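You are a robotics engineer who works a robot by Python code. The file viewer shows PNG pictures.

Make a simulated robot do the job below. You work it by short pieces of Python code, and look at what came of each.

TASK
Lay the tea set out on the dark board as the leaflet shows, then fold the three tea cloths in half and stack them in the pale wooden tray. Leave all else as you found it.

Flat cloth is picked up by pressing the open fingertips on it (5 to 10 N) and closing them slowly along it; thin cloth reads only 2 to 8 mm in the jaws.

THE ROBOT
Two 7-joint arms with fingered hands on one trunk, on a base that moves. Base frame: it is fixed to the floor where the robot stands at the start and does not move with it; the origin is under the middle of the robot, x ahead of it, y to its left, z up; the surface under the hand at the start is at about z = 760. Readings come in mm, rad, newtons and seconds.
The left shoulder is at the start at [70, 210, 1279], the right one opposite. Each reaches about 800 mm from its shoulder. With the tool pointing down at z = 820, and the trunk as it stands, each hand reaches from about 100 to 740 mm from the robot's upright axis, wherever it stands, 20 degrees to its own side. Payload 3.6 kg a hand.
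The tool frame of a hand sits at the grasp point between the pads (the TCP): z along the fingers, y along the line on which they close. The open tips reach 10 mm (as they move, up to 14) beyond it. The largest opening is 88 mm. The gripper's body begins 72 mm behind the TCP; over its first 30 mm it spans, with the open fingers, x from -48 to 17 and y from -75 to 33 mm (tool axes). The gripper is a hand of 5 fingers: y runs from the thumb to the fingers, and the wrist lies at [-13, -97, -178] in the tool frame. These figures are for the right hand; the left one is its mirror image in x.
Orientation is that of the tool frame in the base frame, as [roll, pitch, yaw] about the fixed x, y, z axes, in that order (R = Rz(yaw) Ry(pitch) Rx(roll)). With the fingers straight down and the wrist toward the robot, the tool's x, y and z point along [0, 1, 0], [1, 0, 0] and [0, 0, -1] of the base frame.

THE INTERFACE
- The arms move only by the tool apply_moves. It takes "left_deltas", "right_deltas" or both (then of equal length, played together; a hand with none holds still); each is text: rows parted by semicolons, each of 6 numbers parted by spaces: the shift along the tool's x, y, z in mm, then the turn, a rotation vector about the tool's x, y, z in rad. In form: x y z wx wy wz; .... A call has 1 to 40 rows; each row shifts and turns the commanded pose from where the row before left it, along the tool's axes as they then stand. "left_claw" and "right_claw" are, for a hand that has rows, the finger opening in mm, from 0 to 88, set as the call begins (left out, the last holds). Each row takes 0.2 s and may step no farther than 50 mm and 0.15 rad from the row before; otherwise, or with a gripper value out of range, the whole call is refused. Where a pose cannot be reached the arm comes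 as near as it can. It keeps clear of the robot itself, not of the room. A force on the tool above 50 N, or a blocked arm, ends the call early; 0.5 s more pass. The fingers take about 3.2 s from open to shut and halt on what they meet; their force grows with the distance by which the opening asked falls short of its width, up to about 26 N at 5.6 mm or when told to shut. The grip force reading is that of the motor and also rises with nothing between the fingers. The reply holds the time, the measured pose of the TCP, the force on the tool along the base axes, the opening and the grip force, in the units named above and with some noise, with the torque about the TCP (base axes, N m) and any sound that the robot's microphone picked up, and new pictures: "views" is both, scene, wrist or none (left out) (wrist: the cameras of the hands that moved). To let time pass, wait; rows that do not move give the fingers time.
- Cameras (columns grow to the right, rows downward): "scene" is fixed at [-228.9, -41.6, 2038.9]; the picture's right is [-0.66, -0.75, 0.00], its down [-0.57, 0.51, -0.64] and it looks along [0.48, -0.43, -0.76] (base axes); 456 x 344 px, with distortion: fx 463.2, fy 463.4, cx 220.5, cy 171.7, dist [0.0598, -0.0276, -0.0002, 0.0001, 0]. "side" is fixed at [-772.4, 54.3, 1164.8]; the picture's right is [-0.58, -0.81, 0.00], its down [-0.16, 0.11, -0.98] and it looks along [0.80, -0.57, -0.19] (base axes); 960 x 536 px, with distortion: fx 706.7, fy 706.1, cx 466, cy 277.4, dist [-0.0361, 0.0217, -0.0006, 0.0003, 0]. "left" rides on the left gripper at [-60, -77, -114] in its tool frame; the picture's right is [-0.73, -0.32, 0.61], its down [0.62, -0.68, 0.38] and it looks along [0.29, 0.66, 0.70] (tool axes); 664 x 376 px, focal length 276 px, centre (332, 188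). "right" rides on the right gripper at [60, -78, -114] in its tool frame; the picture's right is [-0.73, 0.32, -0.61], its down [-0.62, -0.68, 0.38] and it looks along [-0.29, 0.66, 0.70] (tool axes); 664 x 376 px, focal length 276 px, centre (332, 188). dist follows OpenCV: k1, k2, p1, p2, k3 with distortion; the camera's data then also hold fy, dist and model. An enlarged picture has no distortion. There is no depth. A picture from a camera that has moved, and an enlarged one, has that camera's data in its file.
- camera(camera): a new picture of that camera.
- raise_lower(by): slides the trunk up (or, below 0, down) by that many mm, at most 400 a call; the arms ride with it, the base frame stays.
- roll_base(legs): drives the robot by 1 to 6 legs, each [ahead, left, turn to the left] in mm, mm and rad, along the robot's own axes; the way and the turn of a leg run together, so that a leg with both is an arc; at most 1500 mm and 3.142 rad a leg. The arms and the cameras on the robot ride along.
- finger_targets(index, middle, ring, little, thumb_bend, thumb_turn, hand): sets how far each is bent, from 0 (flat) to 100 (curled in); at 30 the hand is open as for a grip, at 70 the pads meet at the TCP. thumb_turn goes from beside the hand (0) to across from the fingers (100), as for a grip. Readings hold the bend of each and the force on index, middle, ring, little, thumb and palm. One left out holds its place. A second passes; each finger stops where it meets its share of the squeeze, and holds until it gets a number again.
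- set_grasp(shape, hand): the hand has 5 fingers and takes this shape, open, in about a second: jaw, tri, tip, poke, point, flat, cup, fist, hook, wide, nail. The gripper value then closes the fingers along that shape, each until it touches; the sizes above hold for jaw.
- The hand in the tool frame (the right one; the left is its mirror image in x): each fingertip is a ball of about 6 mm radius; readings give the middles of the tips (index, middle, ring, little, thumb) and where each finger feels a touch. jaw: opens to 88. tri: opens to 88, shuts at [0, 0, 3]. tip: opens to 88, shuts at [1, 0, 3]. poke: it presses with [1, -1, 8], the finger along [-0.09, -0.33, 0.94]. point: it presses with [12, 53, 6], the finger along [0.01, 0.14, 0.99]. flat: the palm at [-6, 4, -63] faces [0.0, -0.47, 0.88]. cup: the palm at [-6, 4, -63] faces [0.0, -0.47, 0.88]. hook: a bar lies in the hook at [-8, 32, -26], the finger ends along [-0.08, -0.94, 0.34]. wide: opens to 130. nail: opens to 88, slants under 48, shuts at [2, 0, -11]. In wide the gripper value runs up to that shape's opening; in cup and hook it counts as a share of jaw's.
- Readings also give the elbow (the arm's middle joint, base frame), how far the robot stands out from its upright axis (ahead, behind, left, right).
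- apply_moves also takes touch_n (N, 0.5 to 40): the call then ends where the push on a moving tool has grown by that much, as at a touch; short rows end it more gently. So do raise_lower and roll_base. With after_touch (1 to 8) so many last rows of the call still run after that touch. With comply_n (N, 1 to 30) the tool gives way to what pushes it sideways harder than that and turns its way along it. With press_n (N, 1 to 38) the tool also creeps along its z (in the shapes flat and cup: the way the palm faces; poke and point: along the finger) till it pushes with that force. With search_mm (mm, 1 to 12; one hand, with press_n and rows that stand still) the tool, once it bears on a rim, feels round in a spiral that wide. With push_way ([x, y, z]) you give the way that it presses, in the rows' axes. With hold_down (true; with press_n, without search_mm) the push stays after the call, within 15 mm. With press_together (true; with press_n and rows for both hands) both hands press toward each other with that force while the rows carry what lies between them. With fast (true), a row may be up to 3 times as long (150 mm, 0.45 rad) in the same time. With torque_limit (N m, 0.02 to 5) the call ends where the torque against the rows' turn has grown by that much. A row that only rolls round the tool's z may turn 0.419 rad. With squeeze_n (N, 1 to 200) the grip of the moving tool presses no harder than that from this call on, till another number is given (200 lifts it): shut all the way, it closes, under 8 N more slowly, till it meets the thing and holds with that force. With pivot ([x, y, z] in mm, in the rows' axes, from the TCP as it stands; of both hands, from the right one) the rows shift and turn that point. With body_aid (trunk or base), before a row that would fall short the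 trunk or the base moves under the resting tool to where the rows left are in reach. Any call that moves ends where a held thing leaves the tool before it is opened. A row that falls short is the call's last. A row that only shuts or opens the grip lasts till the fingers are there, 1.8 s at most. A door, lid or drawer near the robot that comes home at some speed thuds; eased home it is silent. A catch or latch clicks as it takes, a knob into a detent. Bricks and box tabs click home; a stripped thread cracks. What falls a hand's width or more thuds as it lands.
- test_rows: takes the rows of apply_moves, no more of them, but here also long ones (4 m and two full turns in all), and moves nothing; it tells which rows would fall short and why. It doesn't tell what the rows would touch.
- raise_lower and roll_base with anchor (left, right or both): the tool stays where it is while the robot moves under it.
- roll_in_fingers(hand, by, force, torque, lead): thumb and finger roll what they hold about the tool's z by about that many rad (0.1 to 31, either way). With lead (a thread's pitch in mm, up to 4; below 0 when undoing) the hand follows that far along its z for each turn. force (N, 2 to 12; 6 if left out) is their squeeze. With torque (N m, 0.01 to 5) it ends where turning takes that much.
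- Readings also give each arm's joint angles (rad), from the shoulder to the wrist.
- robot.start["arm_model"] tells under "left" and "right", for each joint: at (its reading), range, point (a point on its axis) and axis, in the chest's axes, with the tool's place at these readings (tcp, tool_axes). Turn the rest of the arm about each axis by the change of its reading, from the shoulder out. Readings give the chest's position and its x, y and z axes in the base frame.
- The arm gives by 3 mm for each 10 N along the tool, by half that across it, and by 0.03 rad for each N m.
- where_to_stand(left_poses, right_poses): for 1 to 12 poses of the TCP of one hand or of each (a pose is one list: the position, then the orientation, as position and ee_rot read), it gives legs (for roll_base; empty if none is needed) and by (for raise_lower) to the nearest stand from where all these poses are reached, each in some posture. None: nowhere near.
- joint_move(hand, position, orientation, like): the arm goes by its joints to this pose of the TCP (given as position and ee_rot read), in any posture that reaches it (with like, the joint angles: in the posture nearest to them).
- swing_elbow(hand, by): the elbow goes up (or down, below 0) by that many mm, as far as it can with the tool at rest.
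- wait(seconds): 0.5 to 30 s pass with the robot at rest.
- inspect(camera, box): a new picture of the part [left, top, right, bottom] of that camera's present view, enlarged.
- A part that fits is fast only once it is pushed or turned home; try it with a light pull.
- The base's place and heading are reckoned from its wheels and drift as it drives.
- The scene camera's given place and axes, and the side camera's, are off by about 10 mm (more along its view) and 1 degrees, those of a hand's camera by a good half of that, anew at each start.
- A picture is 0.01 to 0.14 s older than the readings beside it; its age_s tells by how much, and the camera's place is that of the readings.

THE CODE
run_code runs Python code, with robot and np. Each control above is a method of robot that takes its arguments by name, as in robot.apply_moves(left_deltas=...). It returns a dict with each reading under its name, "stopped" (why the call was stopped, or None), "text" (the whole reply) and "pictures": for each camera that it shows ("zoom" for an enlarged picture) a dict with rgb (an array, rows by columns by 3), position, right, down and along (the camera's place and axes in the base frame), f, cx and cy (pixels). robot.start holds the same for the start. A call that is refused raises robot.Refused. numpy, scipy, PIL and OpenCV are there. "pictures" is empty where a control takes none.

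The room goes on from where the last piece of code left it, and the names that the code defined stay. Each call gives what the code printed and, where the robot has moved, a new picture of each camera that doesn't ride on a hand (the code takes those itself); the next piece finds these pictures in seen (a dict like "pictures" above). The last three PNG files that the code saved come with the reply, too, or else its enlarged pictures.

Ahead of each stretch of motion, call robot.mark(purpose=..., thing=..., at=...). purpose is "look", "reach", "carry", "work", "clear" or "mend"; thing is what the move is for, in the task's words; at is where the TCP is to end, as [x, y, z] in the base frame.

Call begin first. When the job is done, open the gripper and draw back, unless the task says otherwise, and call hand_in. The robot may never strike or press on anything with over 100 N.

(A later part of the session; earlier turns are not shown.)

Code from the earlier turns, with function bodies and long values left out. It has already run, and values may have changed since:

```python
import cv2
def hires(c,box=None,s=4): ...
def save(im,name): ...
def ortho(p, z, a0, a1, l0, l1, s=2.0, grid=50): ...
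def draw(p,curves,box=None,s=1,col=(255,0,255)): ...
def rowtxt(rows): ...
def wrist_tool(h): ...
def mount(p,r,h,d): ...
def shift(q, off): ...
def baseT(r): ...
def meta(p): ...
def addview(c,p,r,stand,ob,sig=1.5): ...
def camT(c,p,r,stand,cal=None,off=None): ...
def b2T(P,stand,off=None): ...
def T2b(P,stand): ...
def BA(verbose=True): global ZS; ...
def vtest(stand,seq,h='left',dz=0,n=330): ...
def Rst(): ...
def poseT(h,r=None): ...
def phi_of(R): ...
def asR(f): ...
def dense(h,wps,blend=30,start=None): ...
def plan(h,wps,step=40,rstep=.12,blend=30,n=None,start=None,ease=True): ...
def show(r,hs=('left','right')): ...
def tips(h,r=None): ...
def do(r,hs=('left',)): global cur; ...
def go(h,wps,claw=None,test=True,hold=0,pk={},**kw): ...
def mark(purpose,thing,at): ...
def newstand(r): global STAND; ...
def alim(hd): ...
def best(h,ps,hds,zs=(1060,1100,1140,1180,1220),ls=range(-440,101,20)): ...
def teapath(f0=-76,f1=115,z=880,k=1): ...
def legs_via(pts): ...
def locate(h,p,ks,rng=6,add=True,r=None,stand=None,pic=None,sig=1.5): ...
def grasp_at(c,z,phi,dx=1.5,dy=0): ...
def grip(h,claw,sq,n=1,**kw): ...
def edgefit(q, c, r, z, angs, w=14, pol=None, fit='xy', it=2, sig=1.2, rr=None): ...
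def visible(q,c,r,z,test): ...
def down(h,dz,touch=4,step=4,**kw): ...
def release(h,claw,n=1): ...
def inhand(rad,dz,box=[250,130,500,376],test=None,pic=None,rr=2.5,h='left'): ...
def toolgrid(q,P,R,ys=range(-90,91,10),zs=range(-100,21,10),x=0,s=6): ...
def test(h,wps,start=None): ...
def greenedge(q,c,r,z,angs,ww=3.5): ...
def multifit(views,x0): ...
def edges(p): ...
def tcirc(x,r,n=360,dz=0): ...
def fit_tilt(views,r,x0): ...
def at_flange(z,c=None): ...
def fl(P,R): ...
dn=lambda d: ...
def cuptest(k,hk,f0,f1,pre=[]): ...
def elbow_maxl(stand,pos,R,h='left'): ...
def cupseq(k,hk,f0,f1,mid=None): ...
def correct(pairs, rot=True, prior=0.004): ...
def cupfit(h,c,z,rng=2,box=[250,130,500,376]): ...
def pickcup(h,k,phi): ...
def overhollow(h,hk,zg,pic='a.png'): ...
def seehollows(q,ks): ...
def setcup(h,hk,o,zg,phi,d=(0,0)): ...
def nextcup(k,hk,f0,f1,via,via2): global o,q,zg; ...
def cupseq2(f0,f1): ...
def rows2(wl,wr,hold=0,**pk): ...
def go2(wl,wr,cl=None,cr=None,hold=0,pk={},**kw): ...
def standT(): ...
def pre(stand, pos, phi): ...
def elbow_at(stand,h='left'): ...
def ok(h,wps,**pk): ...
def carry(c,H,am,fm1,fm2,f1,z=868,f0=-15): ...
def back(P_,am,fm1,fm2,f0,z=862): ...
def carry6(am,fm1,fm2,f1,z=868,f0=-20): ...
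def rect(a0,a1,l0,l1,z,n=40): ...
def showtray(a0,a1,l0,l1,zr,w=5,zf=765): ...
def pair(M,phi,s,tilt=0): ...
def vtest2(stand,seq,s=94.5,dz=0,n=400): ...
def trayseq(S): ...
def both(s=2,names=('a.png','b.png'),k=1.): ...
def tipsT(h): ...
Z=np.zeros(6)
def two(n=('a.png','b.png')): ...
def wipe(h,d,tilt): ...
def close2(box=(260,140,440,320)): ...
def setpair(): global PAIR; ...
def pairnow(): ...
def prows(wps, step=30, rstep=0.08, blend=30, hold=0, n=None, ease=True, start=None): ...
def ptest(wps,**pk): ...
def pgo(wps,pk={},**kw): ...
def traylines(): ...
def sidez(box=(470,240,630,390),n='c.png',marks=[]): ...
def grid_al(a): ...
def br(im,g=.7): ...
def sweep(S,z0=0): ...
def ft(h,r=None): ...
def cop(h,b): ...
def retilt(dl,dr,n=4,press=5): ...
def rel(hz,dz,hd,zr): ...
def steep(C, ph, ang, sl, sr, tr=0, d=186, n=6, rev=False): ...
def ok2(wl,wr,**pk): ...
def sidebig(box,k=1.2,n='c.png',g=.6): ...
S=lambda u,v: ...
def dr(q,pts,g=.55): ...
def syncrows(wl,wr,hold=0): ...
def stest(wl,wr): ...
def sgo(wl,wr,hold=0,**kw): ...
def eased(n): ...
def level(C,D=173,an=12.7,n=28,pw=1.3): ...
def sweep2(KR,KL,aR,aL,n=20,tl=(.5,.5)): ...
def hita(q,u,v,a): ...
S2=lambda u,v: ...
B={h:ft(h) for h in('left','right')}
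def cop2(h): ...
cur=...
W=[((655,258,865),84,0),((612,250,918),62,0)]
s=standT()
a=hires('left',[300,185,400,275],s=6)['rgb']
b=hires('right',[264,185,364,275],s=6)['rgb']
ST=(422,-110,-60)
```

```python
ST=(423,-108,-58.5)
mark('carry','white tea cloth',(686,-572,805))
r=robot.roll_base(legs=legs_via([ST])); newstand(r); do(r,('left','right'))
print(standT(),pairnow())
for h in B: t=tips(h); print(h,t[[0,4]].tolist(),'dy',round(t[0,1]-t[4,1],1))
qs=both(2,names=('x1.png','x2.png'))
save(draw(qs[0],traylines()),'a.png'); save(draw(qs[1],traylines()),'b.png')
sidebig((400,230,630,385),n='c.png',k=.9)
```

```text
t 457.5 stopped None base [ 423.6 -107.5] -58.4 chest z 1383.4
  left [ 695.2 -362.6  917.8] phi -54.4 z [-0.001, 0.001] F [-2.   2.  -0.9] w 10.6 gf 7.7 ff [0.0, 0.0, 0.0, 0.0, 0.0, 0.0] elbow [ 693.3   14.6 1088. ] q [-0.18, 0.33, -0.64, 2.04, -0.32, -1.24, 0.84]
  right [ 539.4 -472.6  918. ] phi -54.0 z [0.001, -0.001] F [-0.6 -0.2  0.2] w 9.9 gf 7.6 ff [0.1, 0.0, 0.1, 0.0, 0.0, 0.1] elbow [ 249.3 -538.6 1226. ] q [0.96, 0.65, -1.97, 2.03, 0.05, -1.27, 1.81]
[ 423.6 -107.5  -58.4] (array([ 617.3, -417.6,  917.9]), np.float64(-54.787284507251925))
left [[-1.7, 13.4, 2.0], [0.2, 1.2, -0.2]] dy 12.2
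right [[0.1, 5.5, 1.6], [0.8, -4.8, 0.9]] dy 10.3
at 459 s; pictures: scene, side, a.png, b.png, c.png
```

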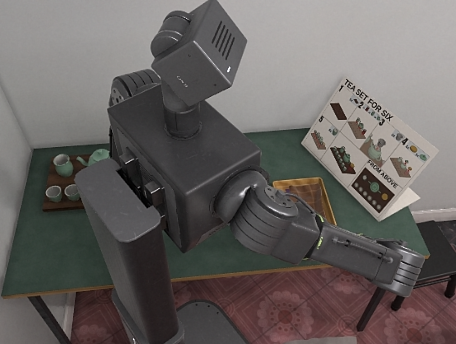

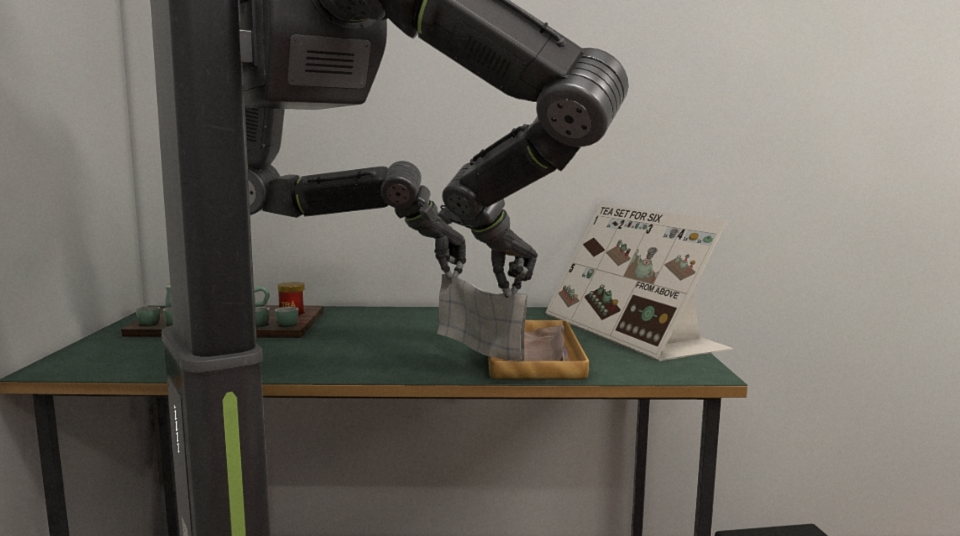

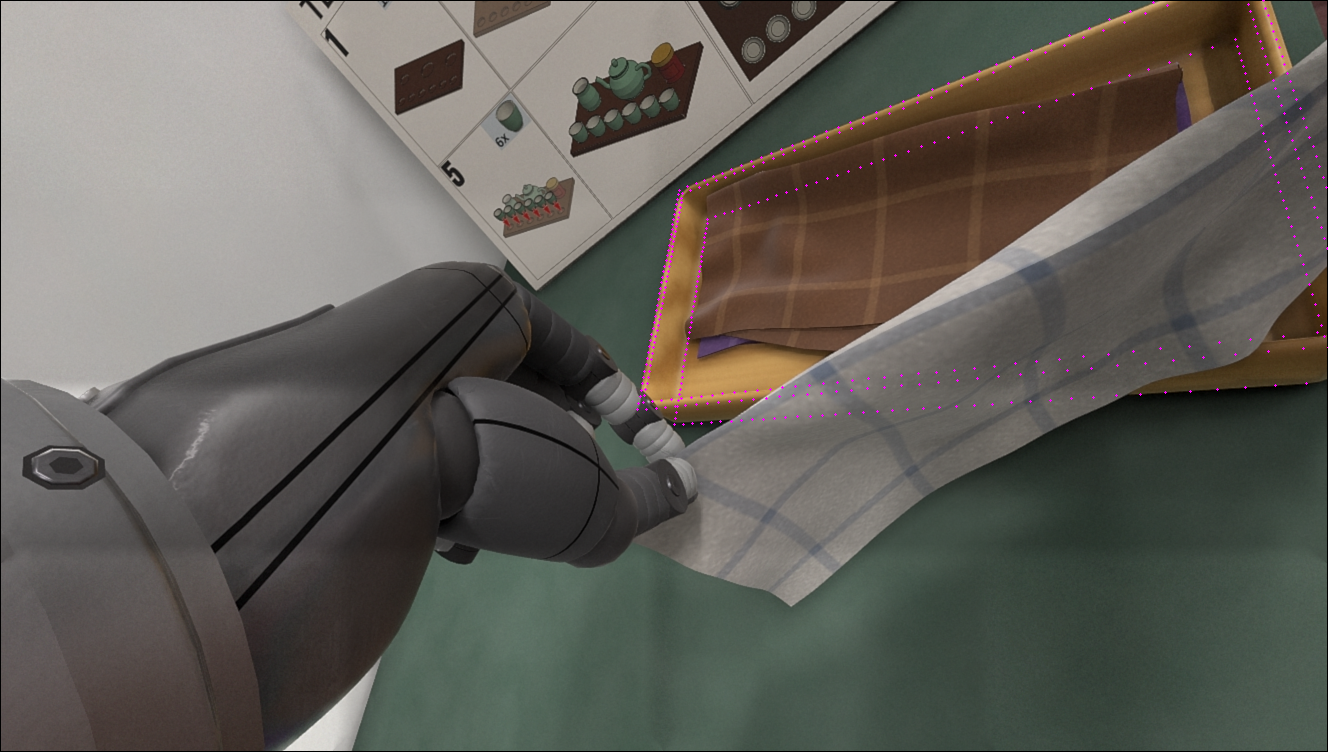

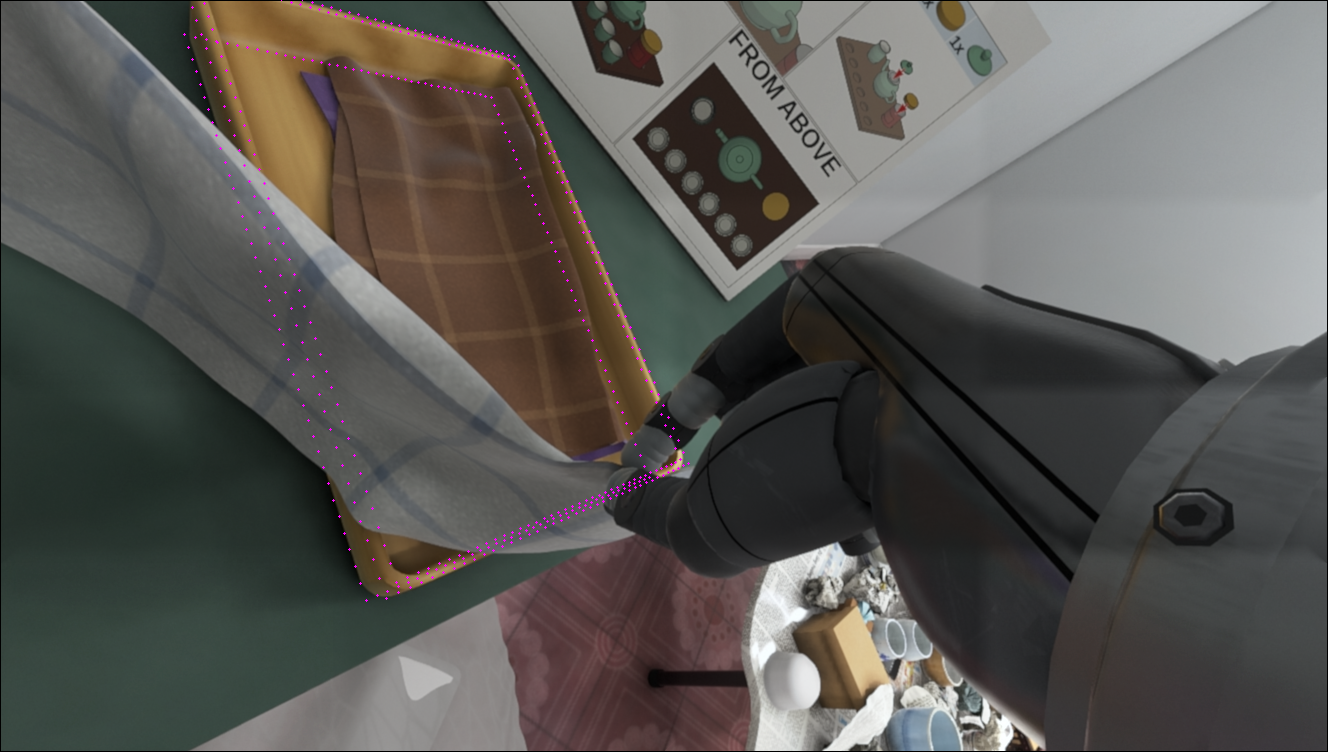

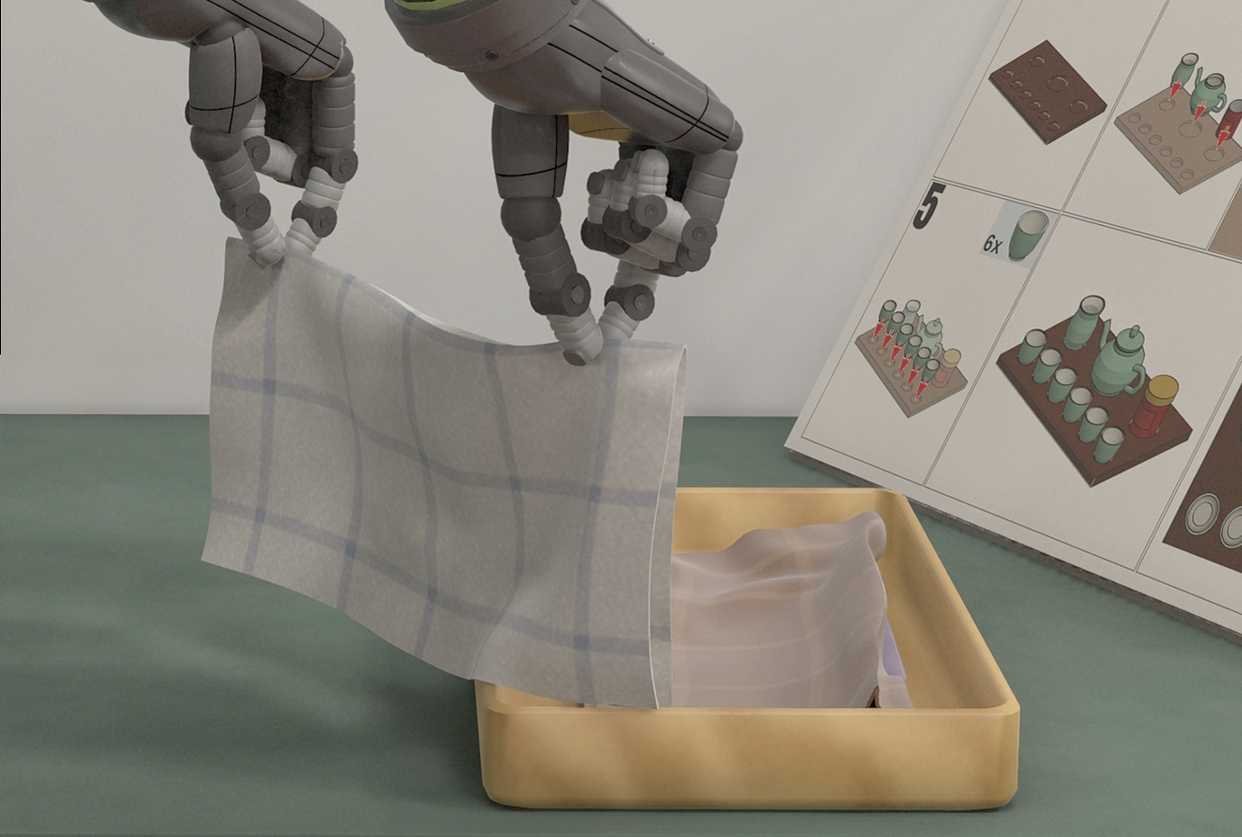

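```python
qs=both(3,names=('x1.png','x2.png'))
ims=[]
for q in qs:
    im=br(ortho(q,795,520,850,-630,-420,s=2.8))
    for (a0,a1,l0,l1) in [(537,835,-613,-438)]:
        cv2.rectangle(im,(int((-420-l1)*2.8),int((850-a1)*2.8)),(int((-420-l0)*2.8),int((850-a0)*2.8)),(255,0,255),1)
    ims.append(im)
save(np.hstack(ims),'a.png')
setpair()
Wc=[((650,-405,942),-72,.3),((689,-398,930),-90,.5),((689,-432,887),-90,.5),((689,-467,860),-90,.5),((689,-500,838),-90,.5),((689,-537,818),-90,.5),((689,-582,802),-90,.5)]
print(ptest(Wc,step=20,rstep=.05))
save(np.zeros((4,4,3),np.uint8),'x1.png');save(np.zeros((4,4,3),np.uint8),'x2.png');save(np.hstack(ims),'a.png')
```

```text
pair [ 617.3 -417.6  917.9] -54.8 {'s': np.float64(95.35634483347187)}
l row 25: the arm is stretched
at 459 s; pictures: scene, side, a.png
```

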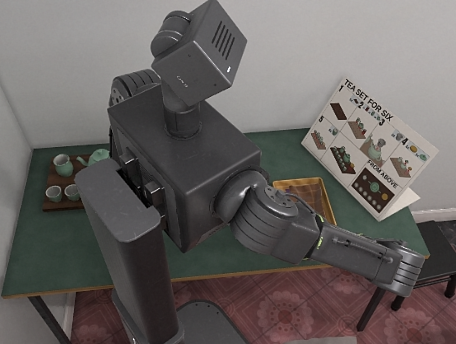

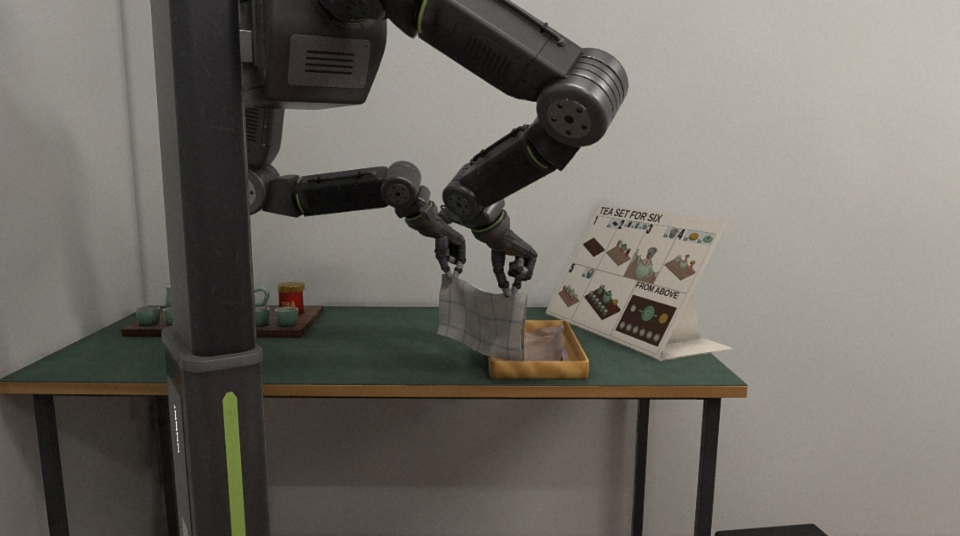

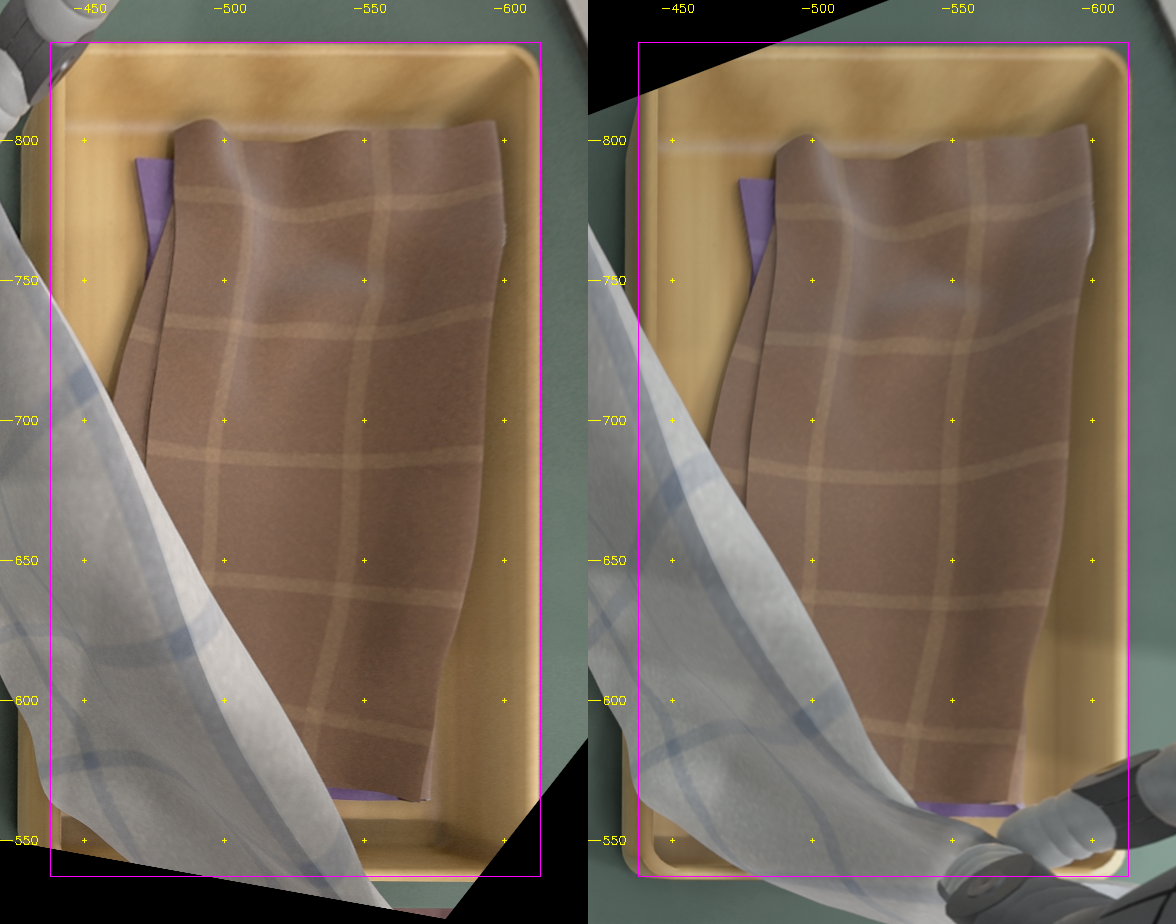

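```python
def Wpath(aM,lE,zE,phE,tl=.5): return [((650,-405,942),-72,.3),((aM,-398,930),phE,.5),((aM,-432,887),phE,.5),((aM,-467,860),phE,.5),((aM,-500,838),phE,.5),((aM,-537,818),phE,(tl+.5)/2),((aM,lE,zE),phE,tl)]
for v in [(688,-579,802,-92),(688,-580,803,-92),(688,-582,803,-92),(687,-580,802,-91.5),(688,-582,802,-92,4),(688,-590,800,-92,6),(688,-586,802,-92,3)]:
    print(v,ptest(Wpath(*v),step=20,rstep=.05))
a=prows(Wpath(688,-580,803,-92),step=20,rstep=.05)
print(a['left_deltas']); print(robot.test_rows(**a)['text'])
```

```text
(688, -579, 802, -92) l row 25: the arm is stretched
(688, -580, 803, -92) l row 25: the arm is stretched
(688, -582, 803, -92) l row 25: the arm is stretched
(687, -580, 802, -91.5) l row 26: the arm is stretched
(688, -582, 802, -92, 4) l row 26: the arm is stretched
(688, -590, 800, -92, 6) l row 25: the arm is stretched
(688, -586, 802, -92, 3) l row 25: the arm is stretched
2.44 2.73 -1.78 -0.00049 -0.00004 0.02344; 4.60 5.05 -3.34 -0.00093 -0.00008 0.04294; 5.45 5.71 -3.93 -0.00110 -0.00009 0.05025; 5.50 5.43 -3.92 -0.00110 -0.00009 0.05025; 5.54 5.15 -3.92 -0.00110 -0.00009 0.05025; 5.55 4.92 -3.66 -0.00107 -0.00010 0.04874; 5.45 4.93 -2.02 -0.00089 -0.00017 0.04874; 5.31 5.09 0.44 -0.00062 -0.00028 0.04875; 5.27 5.03 1.62 -0.00049 -0.00034 0.04875; 5.28 4.79 1.71 -0.00048 -0.00034 0.04875; 5.28 4.52 1.71 -0.00048 -0.00034 0.04875; 5.27 4.26 1.70 -0.00048 -0.00034 0.04875; 5.23 4.24 2.02 -0.00048 -0.00034 0.04875; 4.73 9.10 8.84 -0.00045 -0.00031 0.04499; 0.89 12.26 15.50 -0.00005 -0.00003 0.00493; 0.44 12.33 15.10 -0.00000 -0.00000 0.00000; 0.50 14.09 13.45 0.00000 0.00000 0.00000; 0.54 15.28 12.10 0.00000 0.00000 0.00000; 0.55 15.69 11.56 0.00000 0.00000 0.00000; 0.57 16.10 10.99 0.00000 0.00000 0.00000; 0.58 16.54 10.30 0.00000 0.00000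 0.00000; 0.60 17.02 9.50 0.00000 0.00000 0.00000; 0.62 17.55 8.47 0.00000 0.00000 0.00000; 0.64 18.20 6.96 0.00000 0.00000 0.00000; 0.48 13.76 4.94 0.00000 0.00000 0.00000; 0.22 6.42 2.30 0.00000 0.00000 0.00000
left hand would fall short: row 25, 26 (row 25: the arm is stretched; short by 3.0 mm and 0.0 rad; the last pose is in reach with the trunk moved by -100.0 mm; with body_aid the robot looks for a place from which the rows are in reach)
left fingertips at the last pose, as now bent (base frame): [[282.0, -940.0, 802.0], [298.0, -932.0, 852.0], [310.0, -939.0, 858.0], [318.0, -946.0, 862.0], [290.0, -931.0, 803.0]]
right fingertips at the last pose, as now bent (base frame): [[137.0, -818.0, 801.0], [135.0, -806.0, 852.0], [126.0, -797.0, 858.0], [119.0, -790.0, 862.0], [144.0, -809.0, 802.0]]
at 459 s; pictures: scene, side
```

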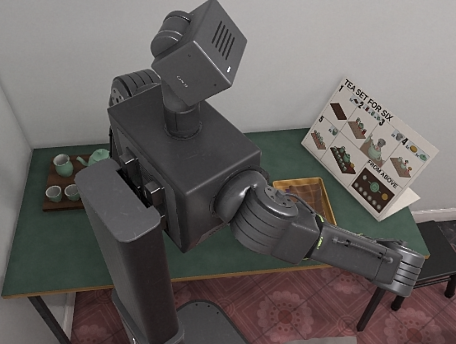

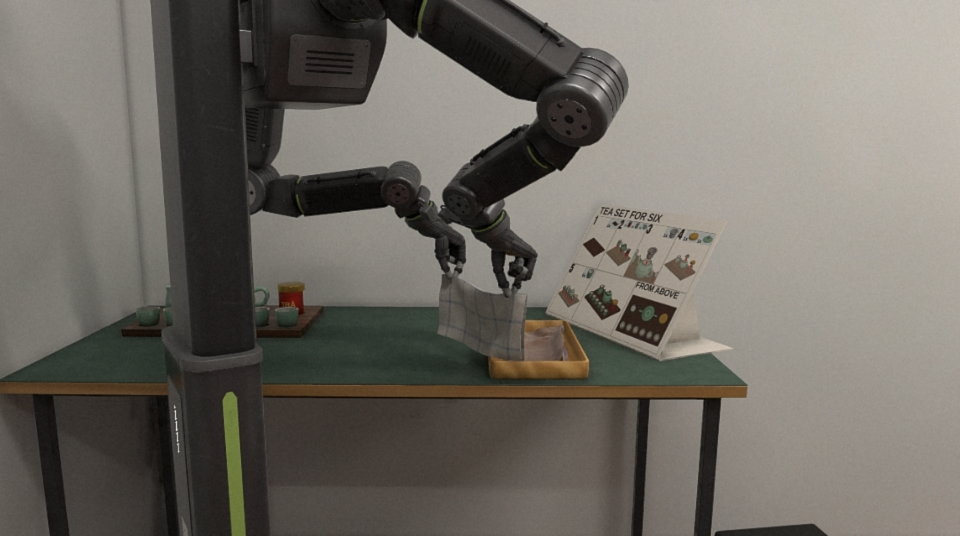

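```python
mark('carry','white tea cloth',(688,-582,802))
r=pgo([((645,-411,938),-68,.2),((688,-408,938),-92,.5)],pk=dict(step=20,rstep=.05))
dy=[round(tips(h)[0,1]-tips(h)[4,1],1) for h in B]; print(dy)
if min(dy)>9:
    r=do(robot.raise_lower(by=-38),('left','right'))
print([round(tips(h)[0,1]-tips(h)[4,1],1) for h in B],pairnow())
qs=both(2,names=('a.png','b.png'))
sidebig((420,240,620,385),n='c.png',k=1.)
```

```text
t 462.9 stopped None base [ 423.6 -107.6] -58.4 chest z 1383.7
  left [ 782.7 -411.5  938. ] phi -91.9 z [-0.0, -0.013] F [-4.3  3.1 -3.7] w 10.6 gf 7.7 ff [0.0, 0.1, 0.0, 0.1, 0.0, 0.0] elbow [ 829.3  -21.6 1143. ] q [0.2, 0.68, -0.7, 1.87, 0.53, -0.9, 0.18]
  right [ 592.2 -404.5  937.6] phi -92.1 z [-0.002, -0.007] F [-0.5  0.7  1.2] w 9.9 gf 7.5 ff [0.1, 0.0, 0.1, 0.0, 0.1, 0.0] elbow [ 503.1 -483.4 1333. ] q [1.48, -0.2, -2.48, 1.86, 0.96, -1.41, 2.97]
  > left joints allow a turn about the tool's z of: [3.316, -1.047]
  > right joints allow a turn about the tool's z of: [0.0, -6.283]
pair [ 687.4 -408.   937.8] -92.1 190.6
[np.float64(12.2), np.float64(10.2)]
t 464.4 stopped None base [ 423.6 -107.6] -58.4 chest z 1345.5
  left [ 782.1 -411.4  900.2] phi -91.9 z [0.002, -0.013] F [-3.5  2.5 -3.6] w 10.6 gf 7.2 ff [0.0, 0.0, 0.1, 0.0, 0.1, 0.0] elbow [ 829.3  -21.6 1105. ] q [0.2, 0.68, -0.7, 1.87, 0.53, -0.91, 0.18]
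  right [ 591.9 -403.9  899.9] phi -92.1 z [-0.002, -0.007] F [-0.6  0.3  1.8] w 9.9 gf 7.6 ff [0.0, 0.0, 0.0, 0.0, 0.0, 0.1] elbow [ 503.9 -482.8 1296. ] q [1.48, -0.21, -2.48, 1.87, 0.96, -1.41, 2.98]
[np.float64(12.2), np.float64(10.2)] (array([ 687. , -407.7,  900. ]), np.float64(-92.25480401507657))
at 465 s; pictures: scene, side, a.png, b.png, c.png
```

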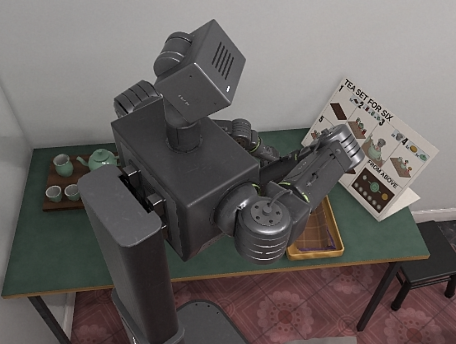

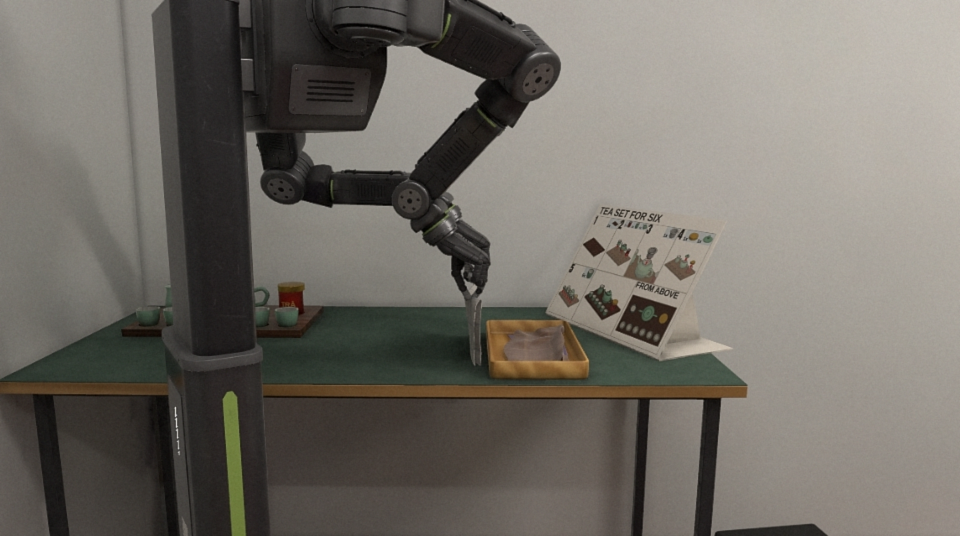

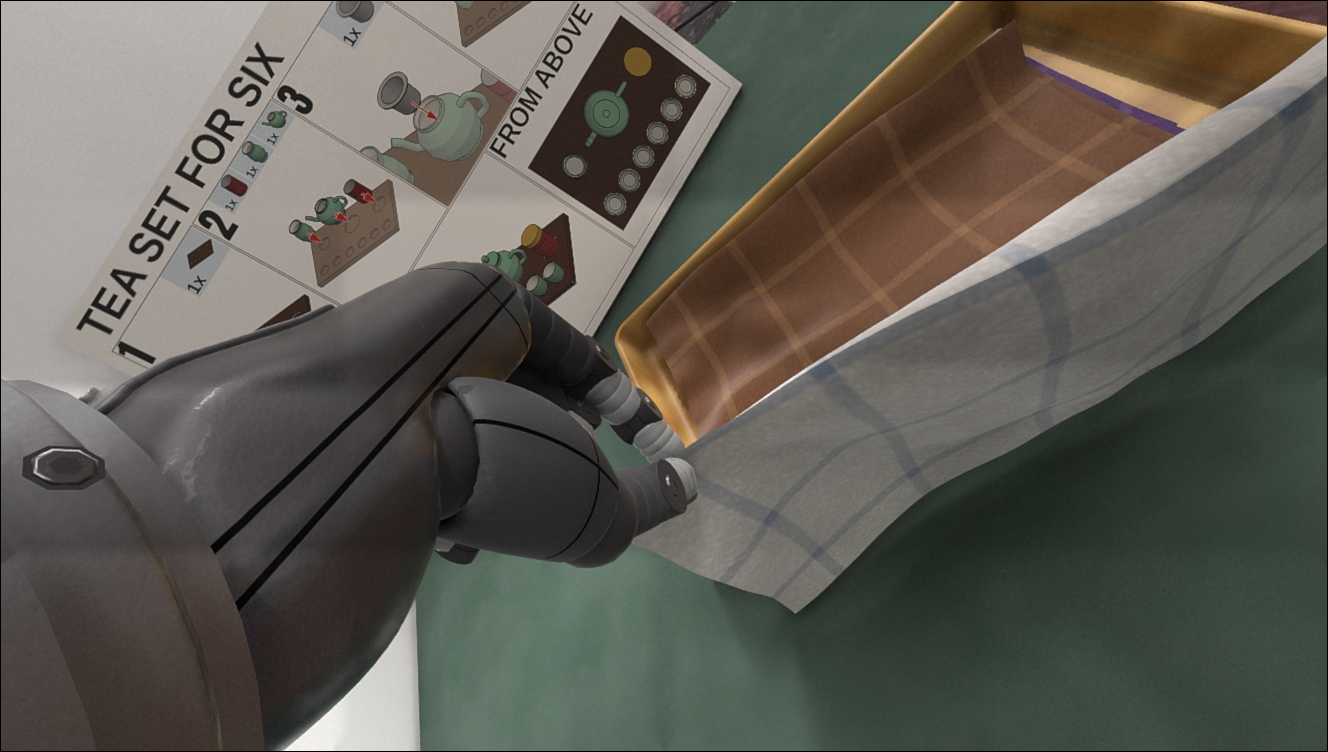

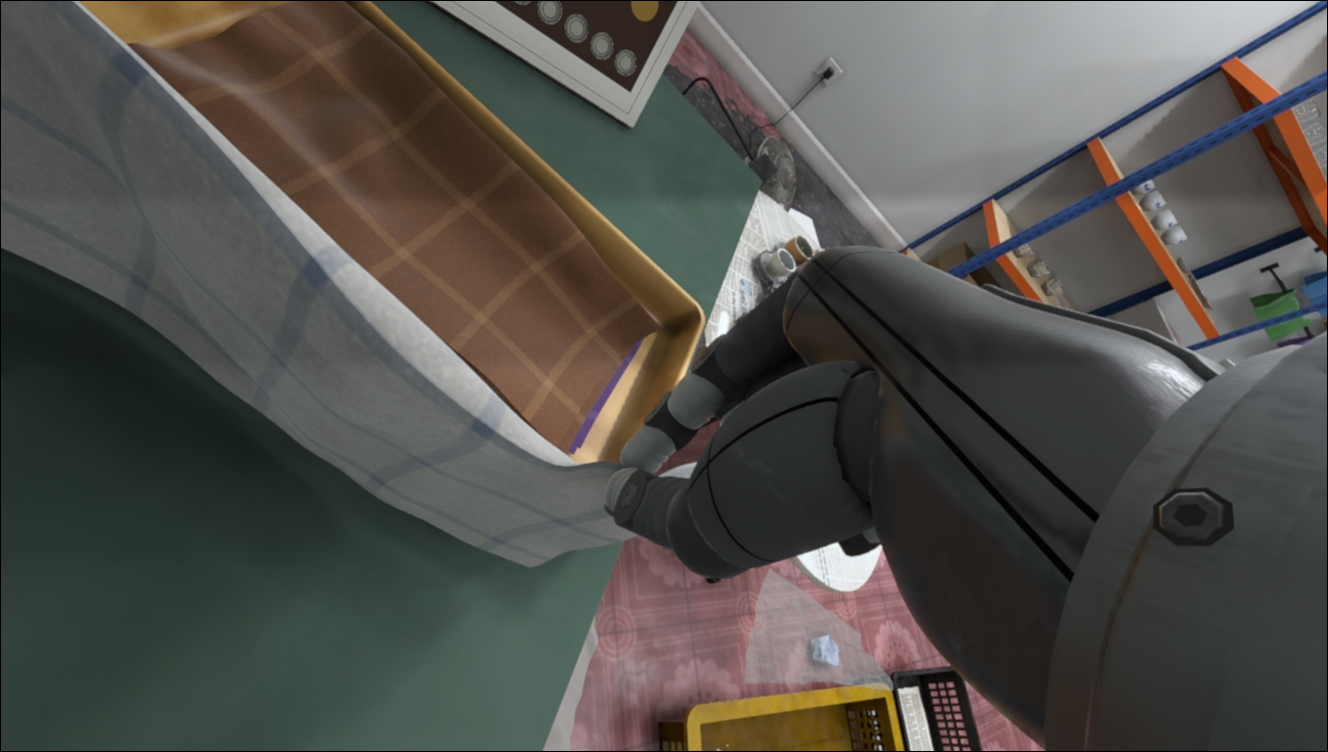

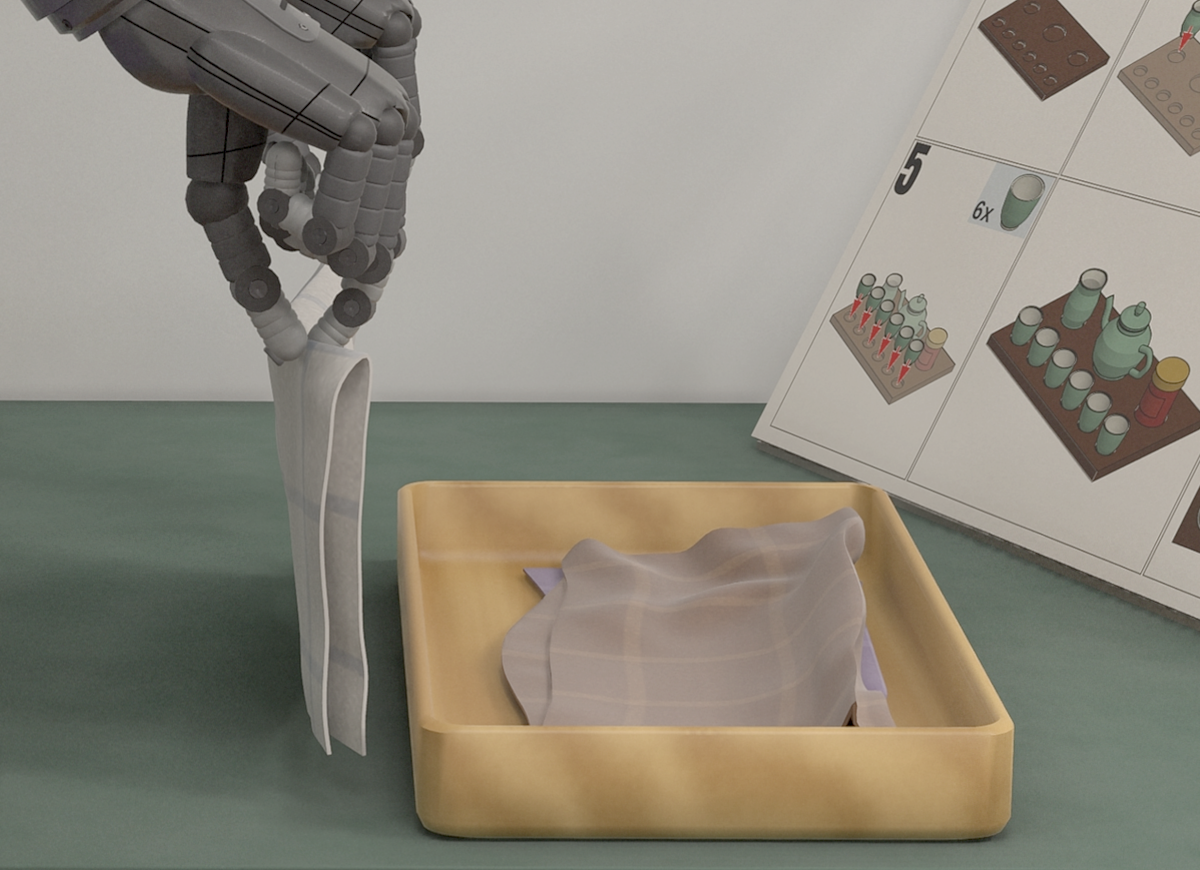

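```python
Ws=[((688,-435,882),-91.5,.5),((688,-467,860),-91,.5),((688,-500,838),-90.5,.5),((688,-537,818),-90,.5),((688,-583,802),-90,.5)]
t=ptest(Ws,step=14); print(t)
if t.startswith('OK'):
    r=pgo(Ws,pk=dict(step=14,hold=1))
    print([round(tips(h)[0,1]-tips(h)[4,1],1) for h in B],[tipsT(h)[[0,4]].round(1).tolist() for h in B])
    qs=both(2,names=('a.png','b.png'))
    sidebig((470,270,620,385),n='c.png',k=1.3)
```

```text
OK 17
t 469.8 stopped None base [ 423.6 -107.6] -58.4 chest z 1345.4
  left [ 784.3 -582.7  801.8] phi -90.1 z [-0.0, -0.006] F [-4.2  3.  -3.6] w 10.6 gf 8.0 ff [0.1, 0.0, 0.1, 0.0, 0.1, 0.0] elbow [ 752.2 -225.5 1115. ] q [0.66, 0.09, -0.84, 0.69, 0.7, -0.53, -0.2]
  right [ 592.7 -584.   802.5] phi -90.2 z [0.002, -0.011] F [-1.1  0.7  1.7] w 9.9 gf 7.9 ff [0.0, 0.0, 0.0, 0.1, 0.0, 0.1] elbow [ 376.3 -523.2 1188. ] q [1.08, 0.24, -2.15, 1.28, 0.5, -1.16, 2.3]
  > left joints allow a turn about the tool's z of: [0.0, -1.047]
  > right joints allow a turn about the tool's z of: [1.222, -2.443]
pair [ 688.5 -583.4  802.1] -89.6 191.6
[np.float64(12.2), np.float64(10.2)] [[[782.6, -596.1, 799.9], [784.5, -583.9, 802.0]], [[592.8, -589.6, 801.0], [593.2, -579.4, 801.2]]]
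at 470 s; pictures: scene, side, a.png, b.png, c.png
```

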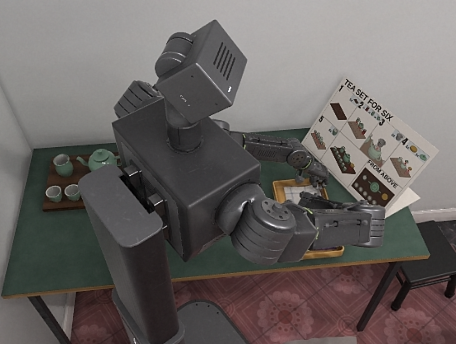

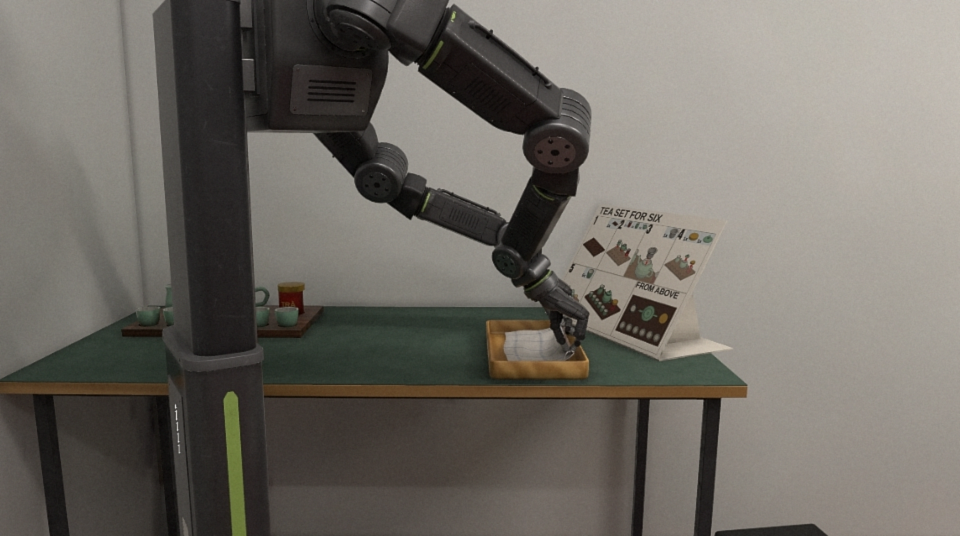

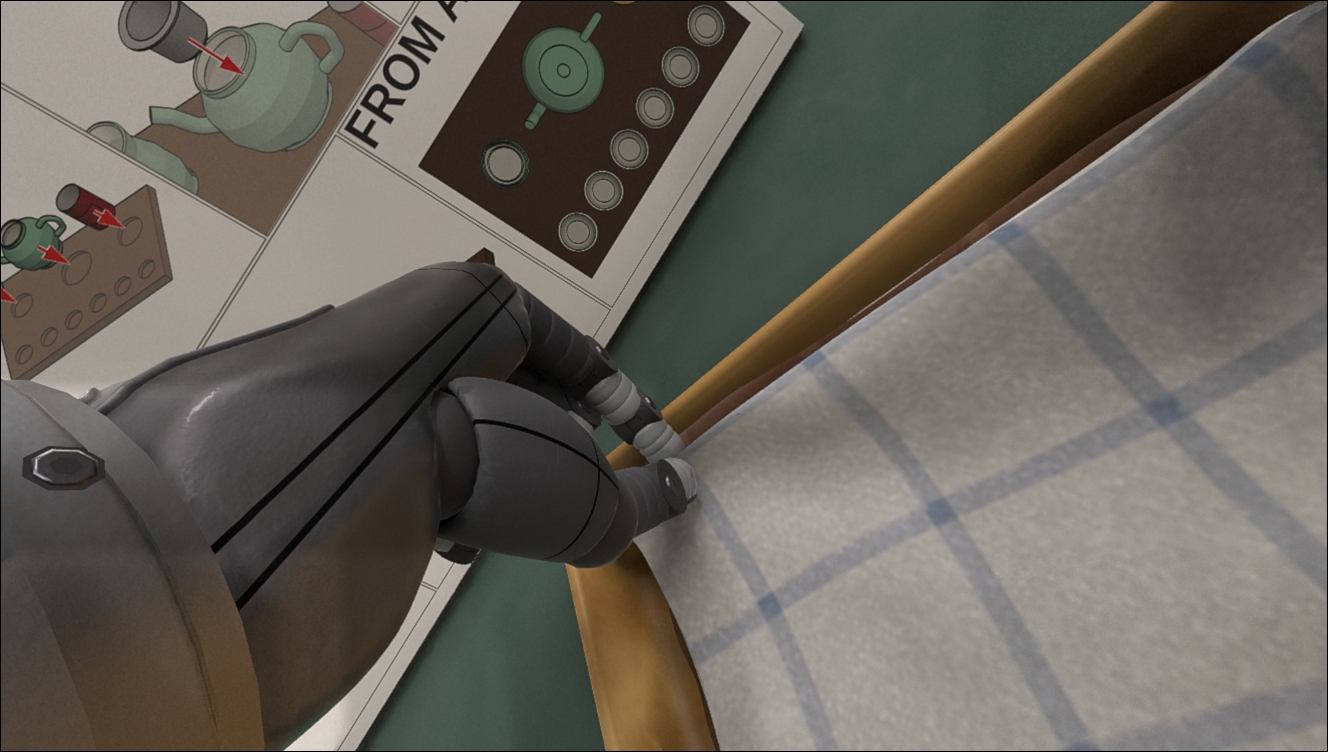

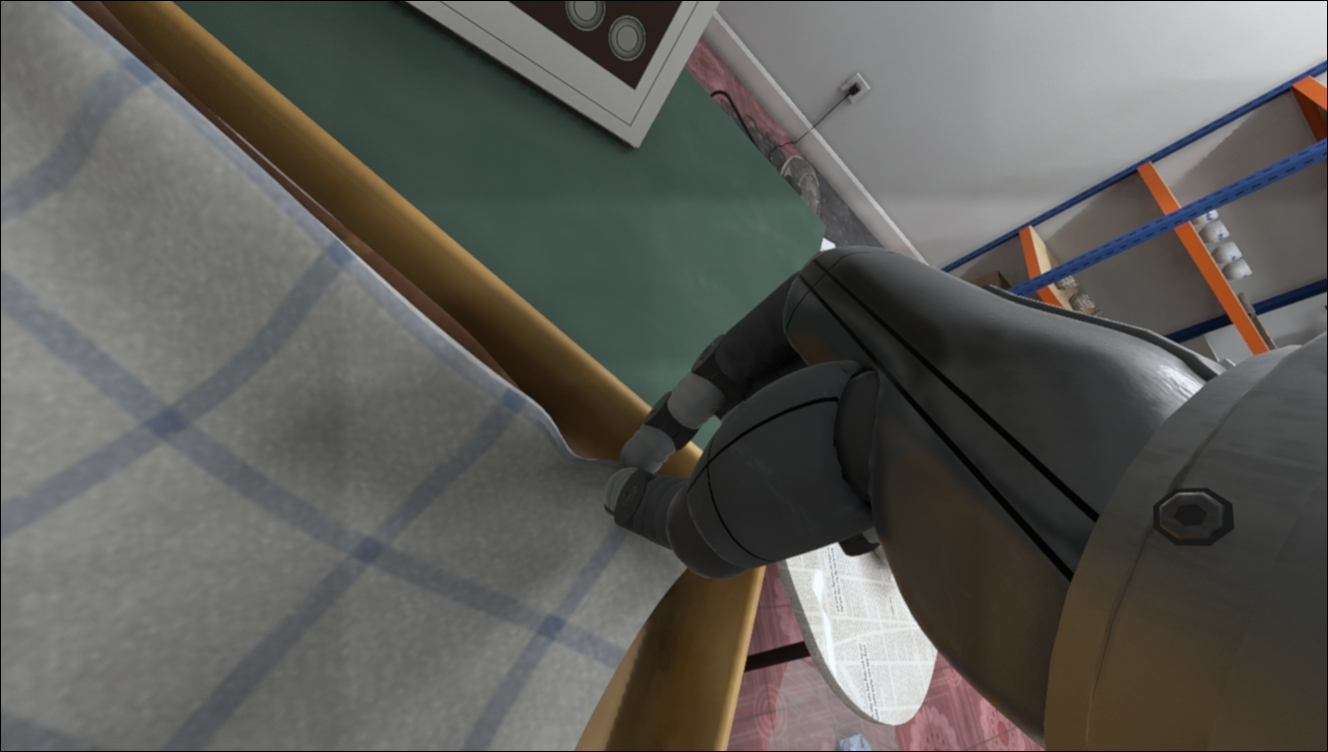

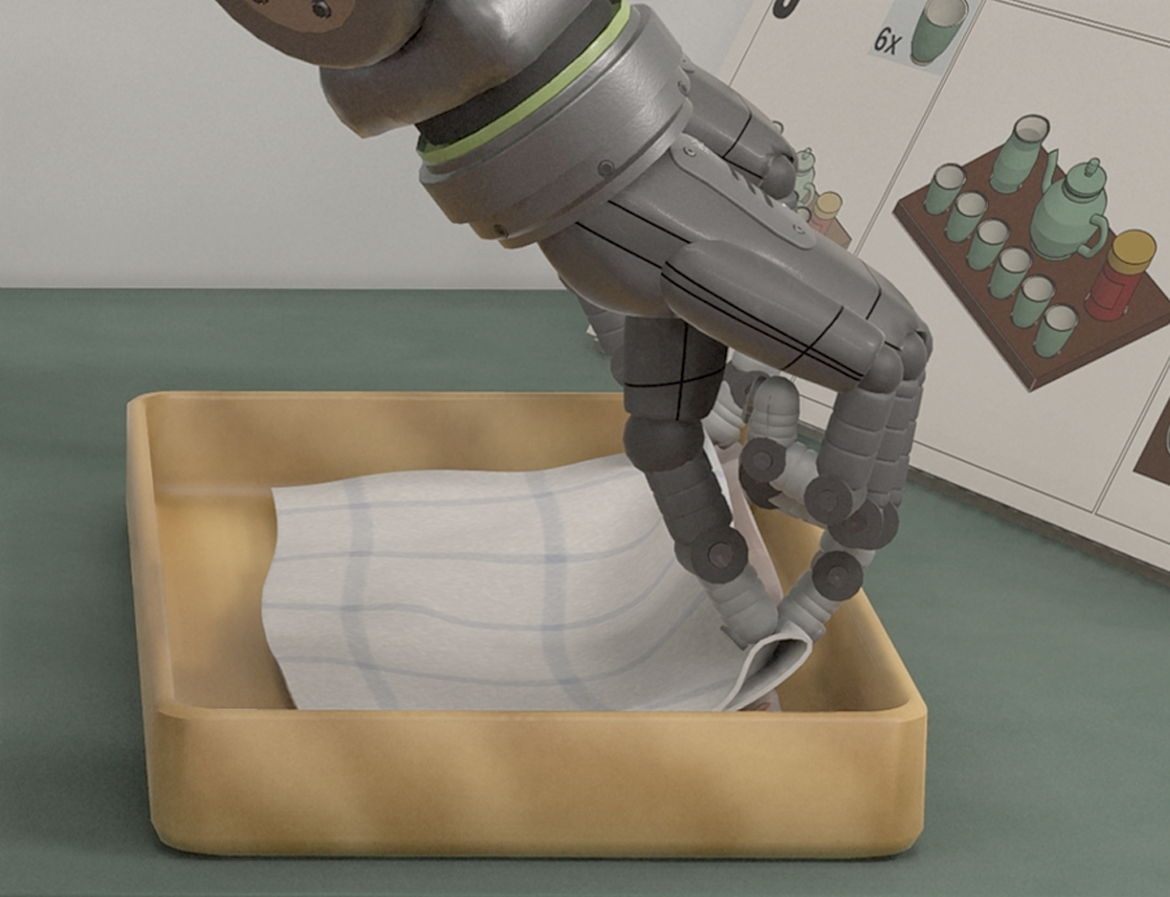

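```python
mark('clear','white tea cloth',(686,-570,852))
up=[Z]*4+[np.array([0,-.5,-5.,0,0,0]),np.array([0,-2,-12.,0,0,0]),np.array([0,-4,-16.,0,0,0]),np.array([0,-5,-12.,0,0,0]),np.array([0,-3,-5.,0,0,0])]
a=dict(left_deltas=rowtxt(up),right_deltas=rowtxt(up)); print(robot.test_rows(**a)['text'][:80])
r=do(robot.apply_moves(**a,left_claw=20,right_claw=20),('left','right'))
qs=both(3,names=('x1.png','x2.png'))
save(np.hstack([br(ortho(q,782,520,850,-630,-420,s=2.6)) for q in qs]),'a.png')
sidebig((470,285,620,385),n='c.png',k=1.3)
```

```text
every row is in reach
left fingertips at the last pose, as now bent (base frame)
t 472.7 stopped None base [ 423.6 -107.6] -58.4 chest z 1345.4
  left [ 784.1 -567.4  852.1] phi -90.1 z [-0.0, -0.006] F [-3.1  2.8 -3. ] w 20.2 gf 0.0 ff [0.1, 0.0, 0.0, 0.0, 0.1, 0.0] elbow [ 779.7 -183.4 1103. ] q [0.58, 0.24, -0.81, 1.1, 0.57, -0.75, 0.0]
  right [ 592.5 -568.4  852.5] phi -90.2 z [0.002, -0.011] F [-0.7  0.5  1.6] w 18.4 gf 0.1 ff [0.1, 0.1, 0.1, 0.0, 0.1, 0.0] elbow [ 362.6 -541.8 1214. ] q [1.17, 0.31, -2.11, 1.52, 0.52, -1.31, 2.3]
  > left joints allow a turn about the tool's z of: [0.873, -1.571]
  > right joints allow a turn about the tool's z of: [1.571, -3.142]
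at 473 s; pictures: scene, side, x2.png, a.png, c.png
```

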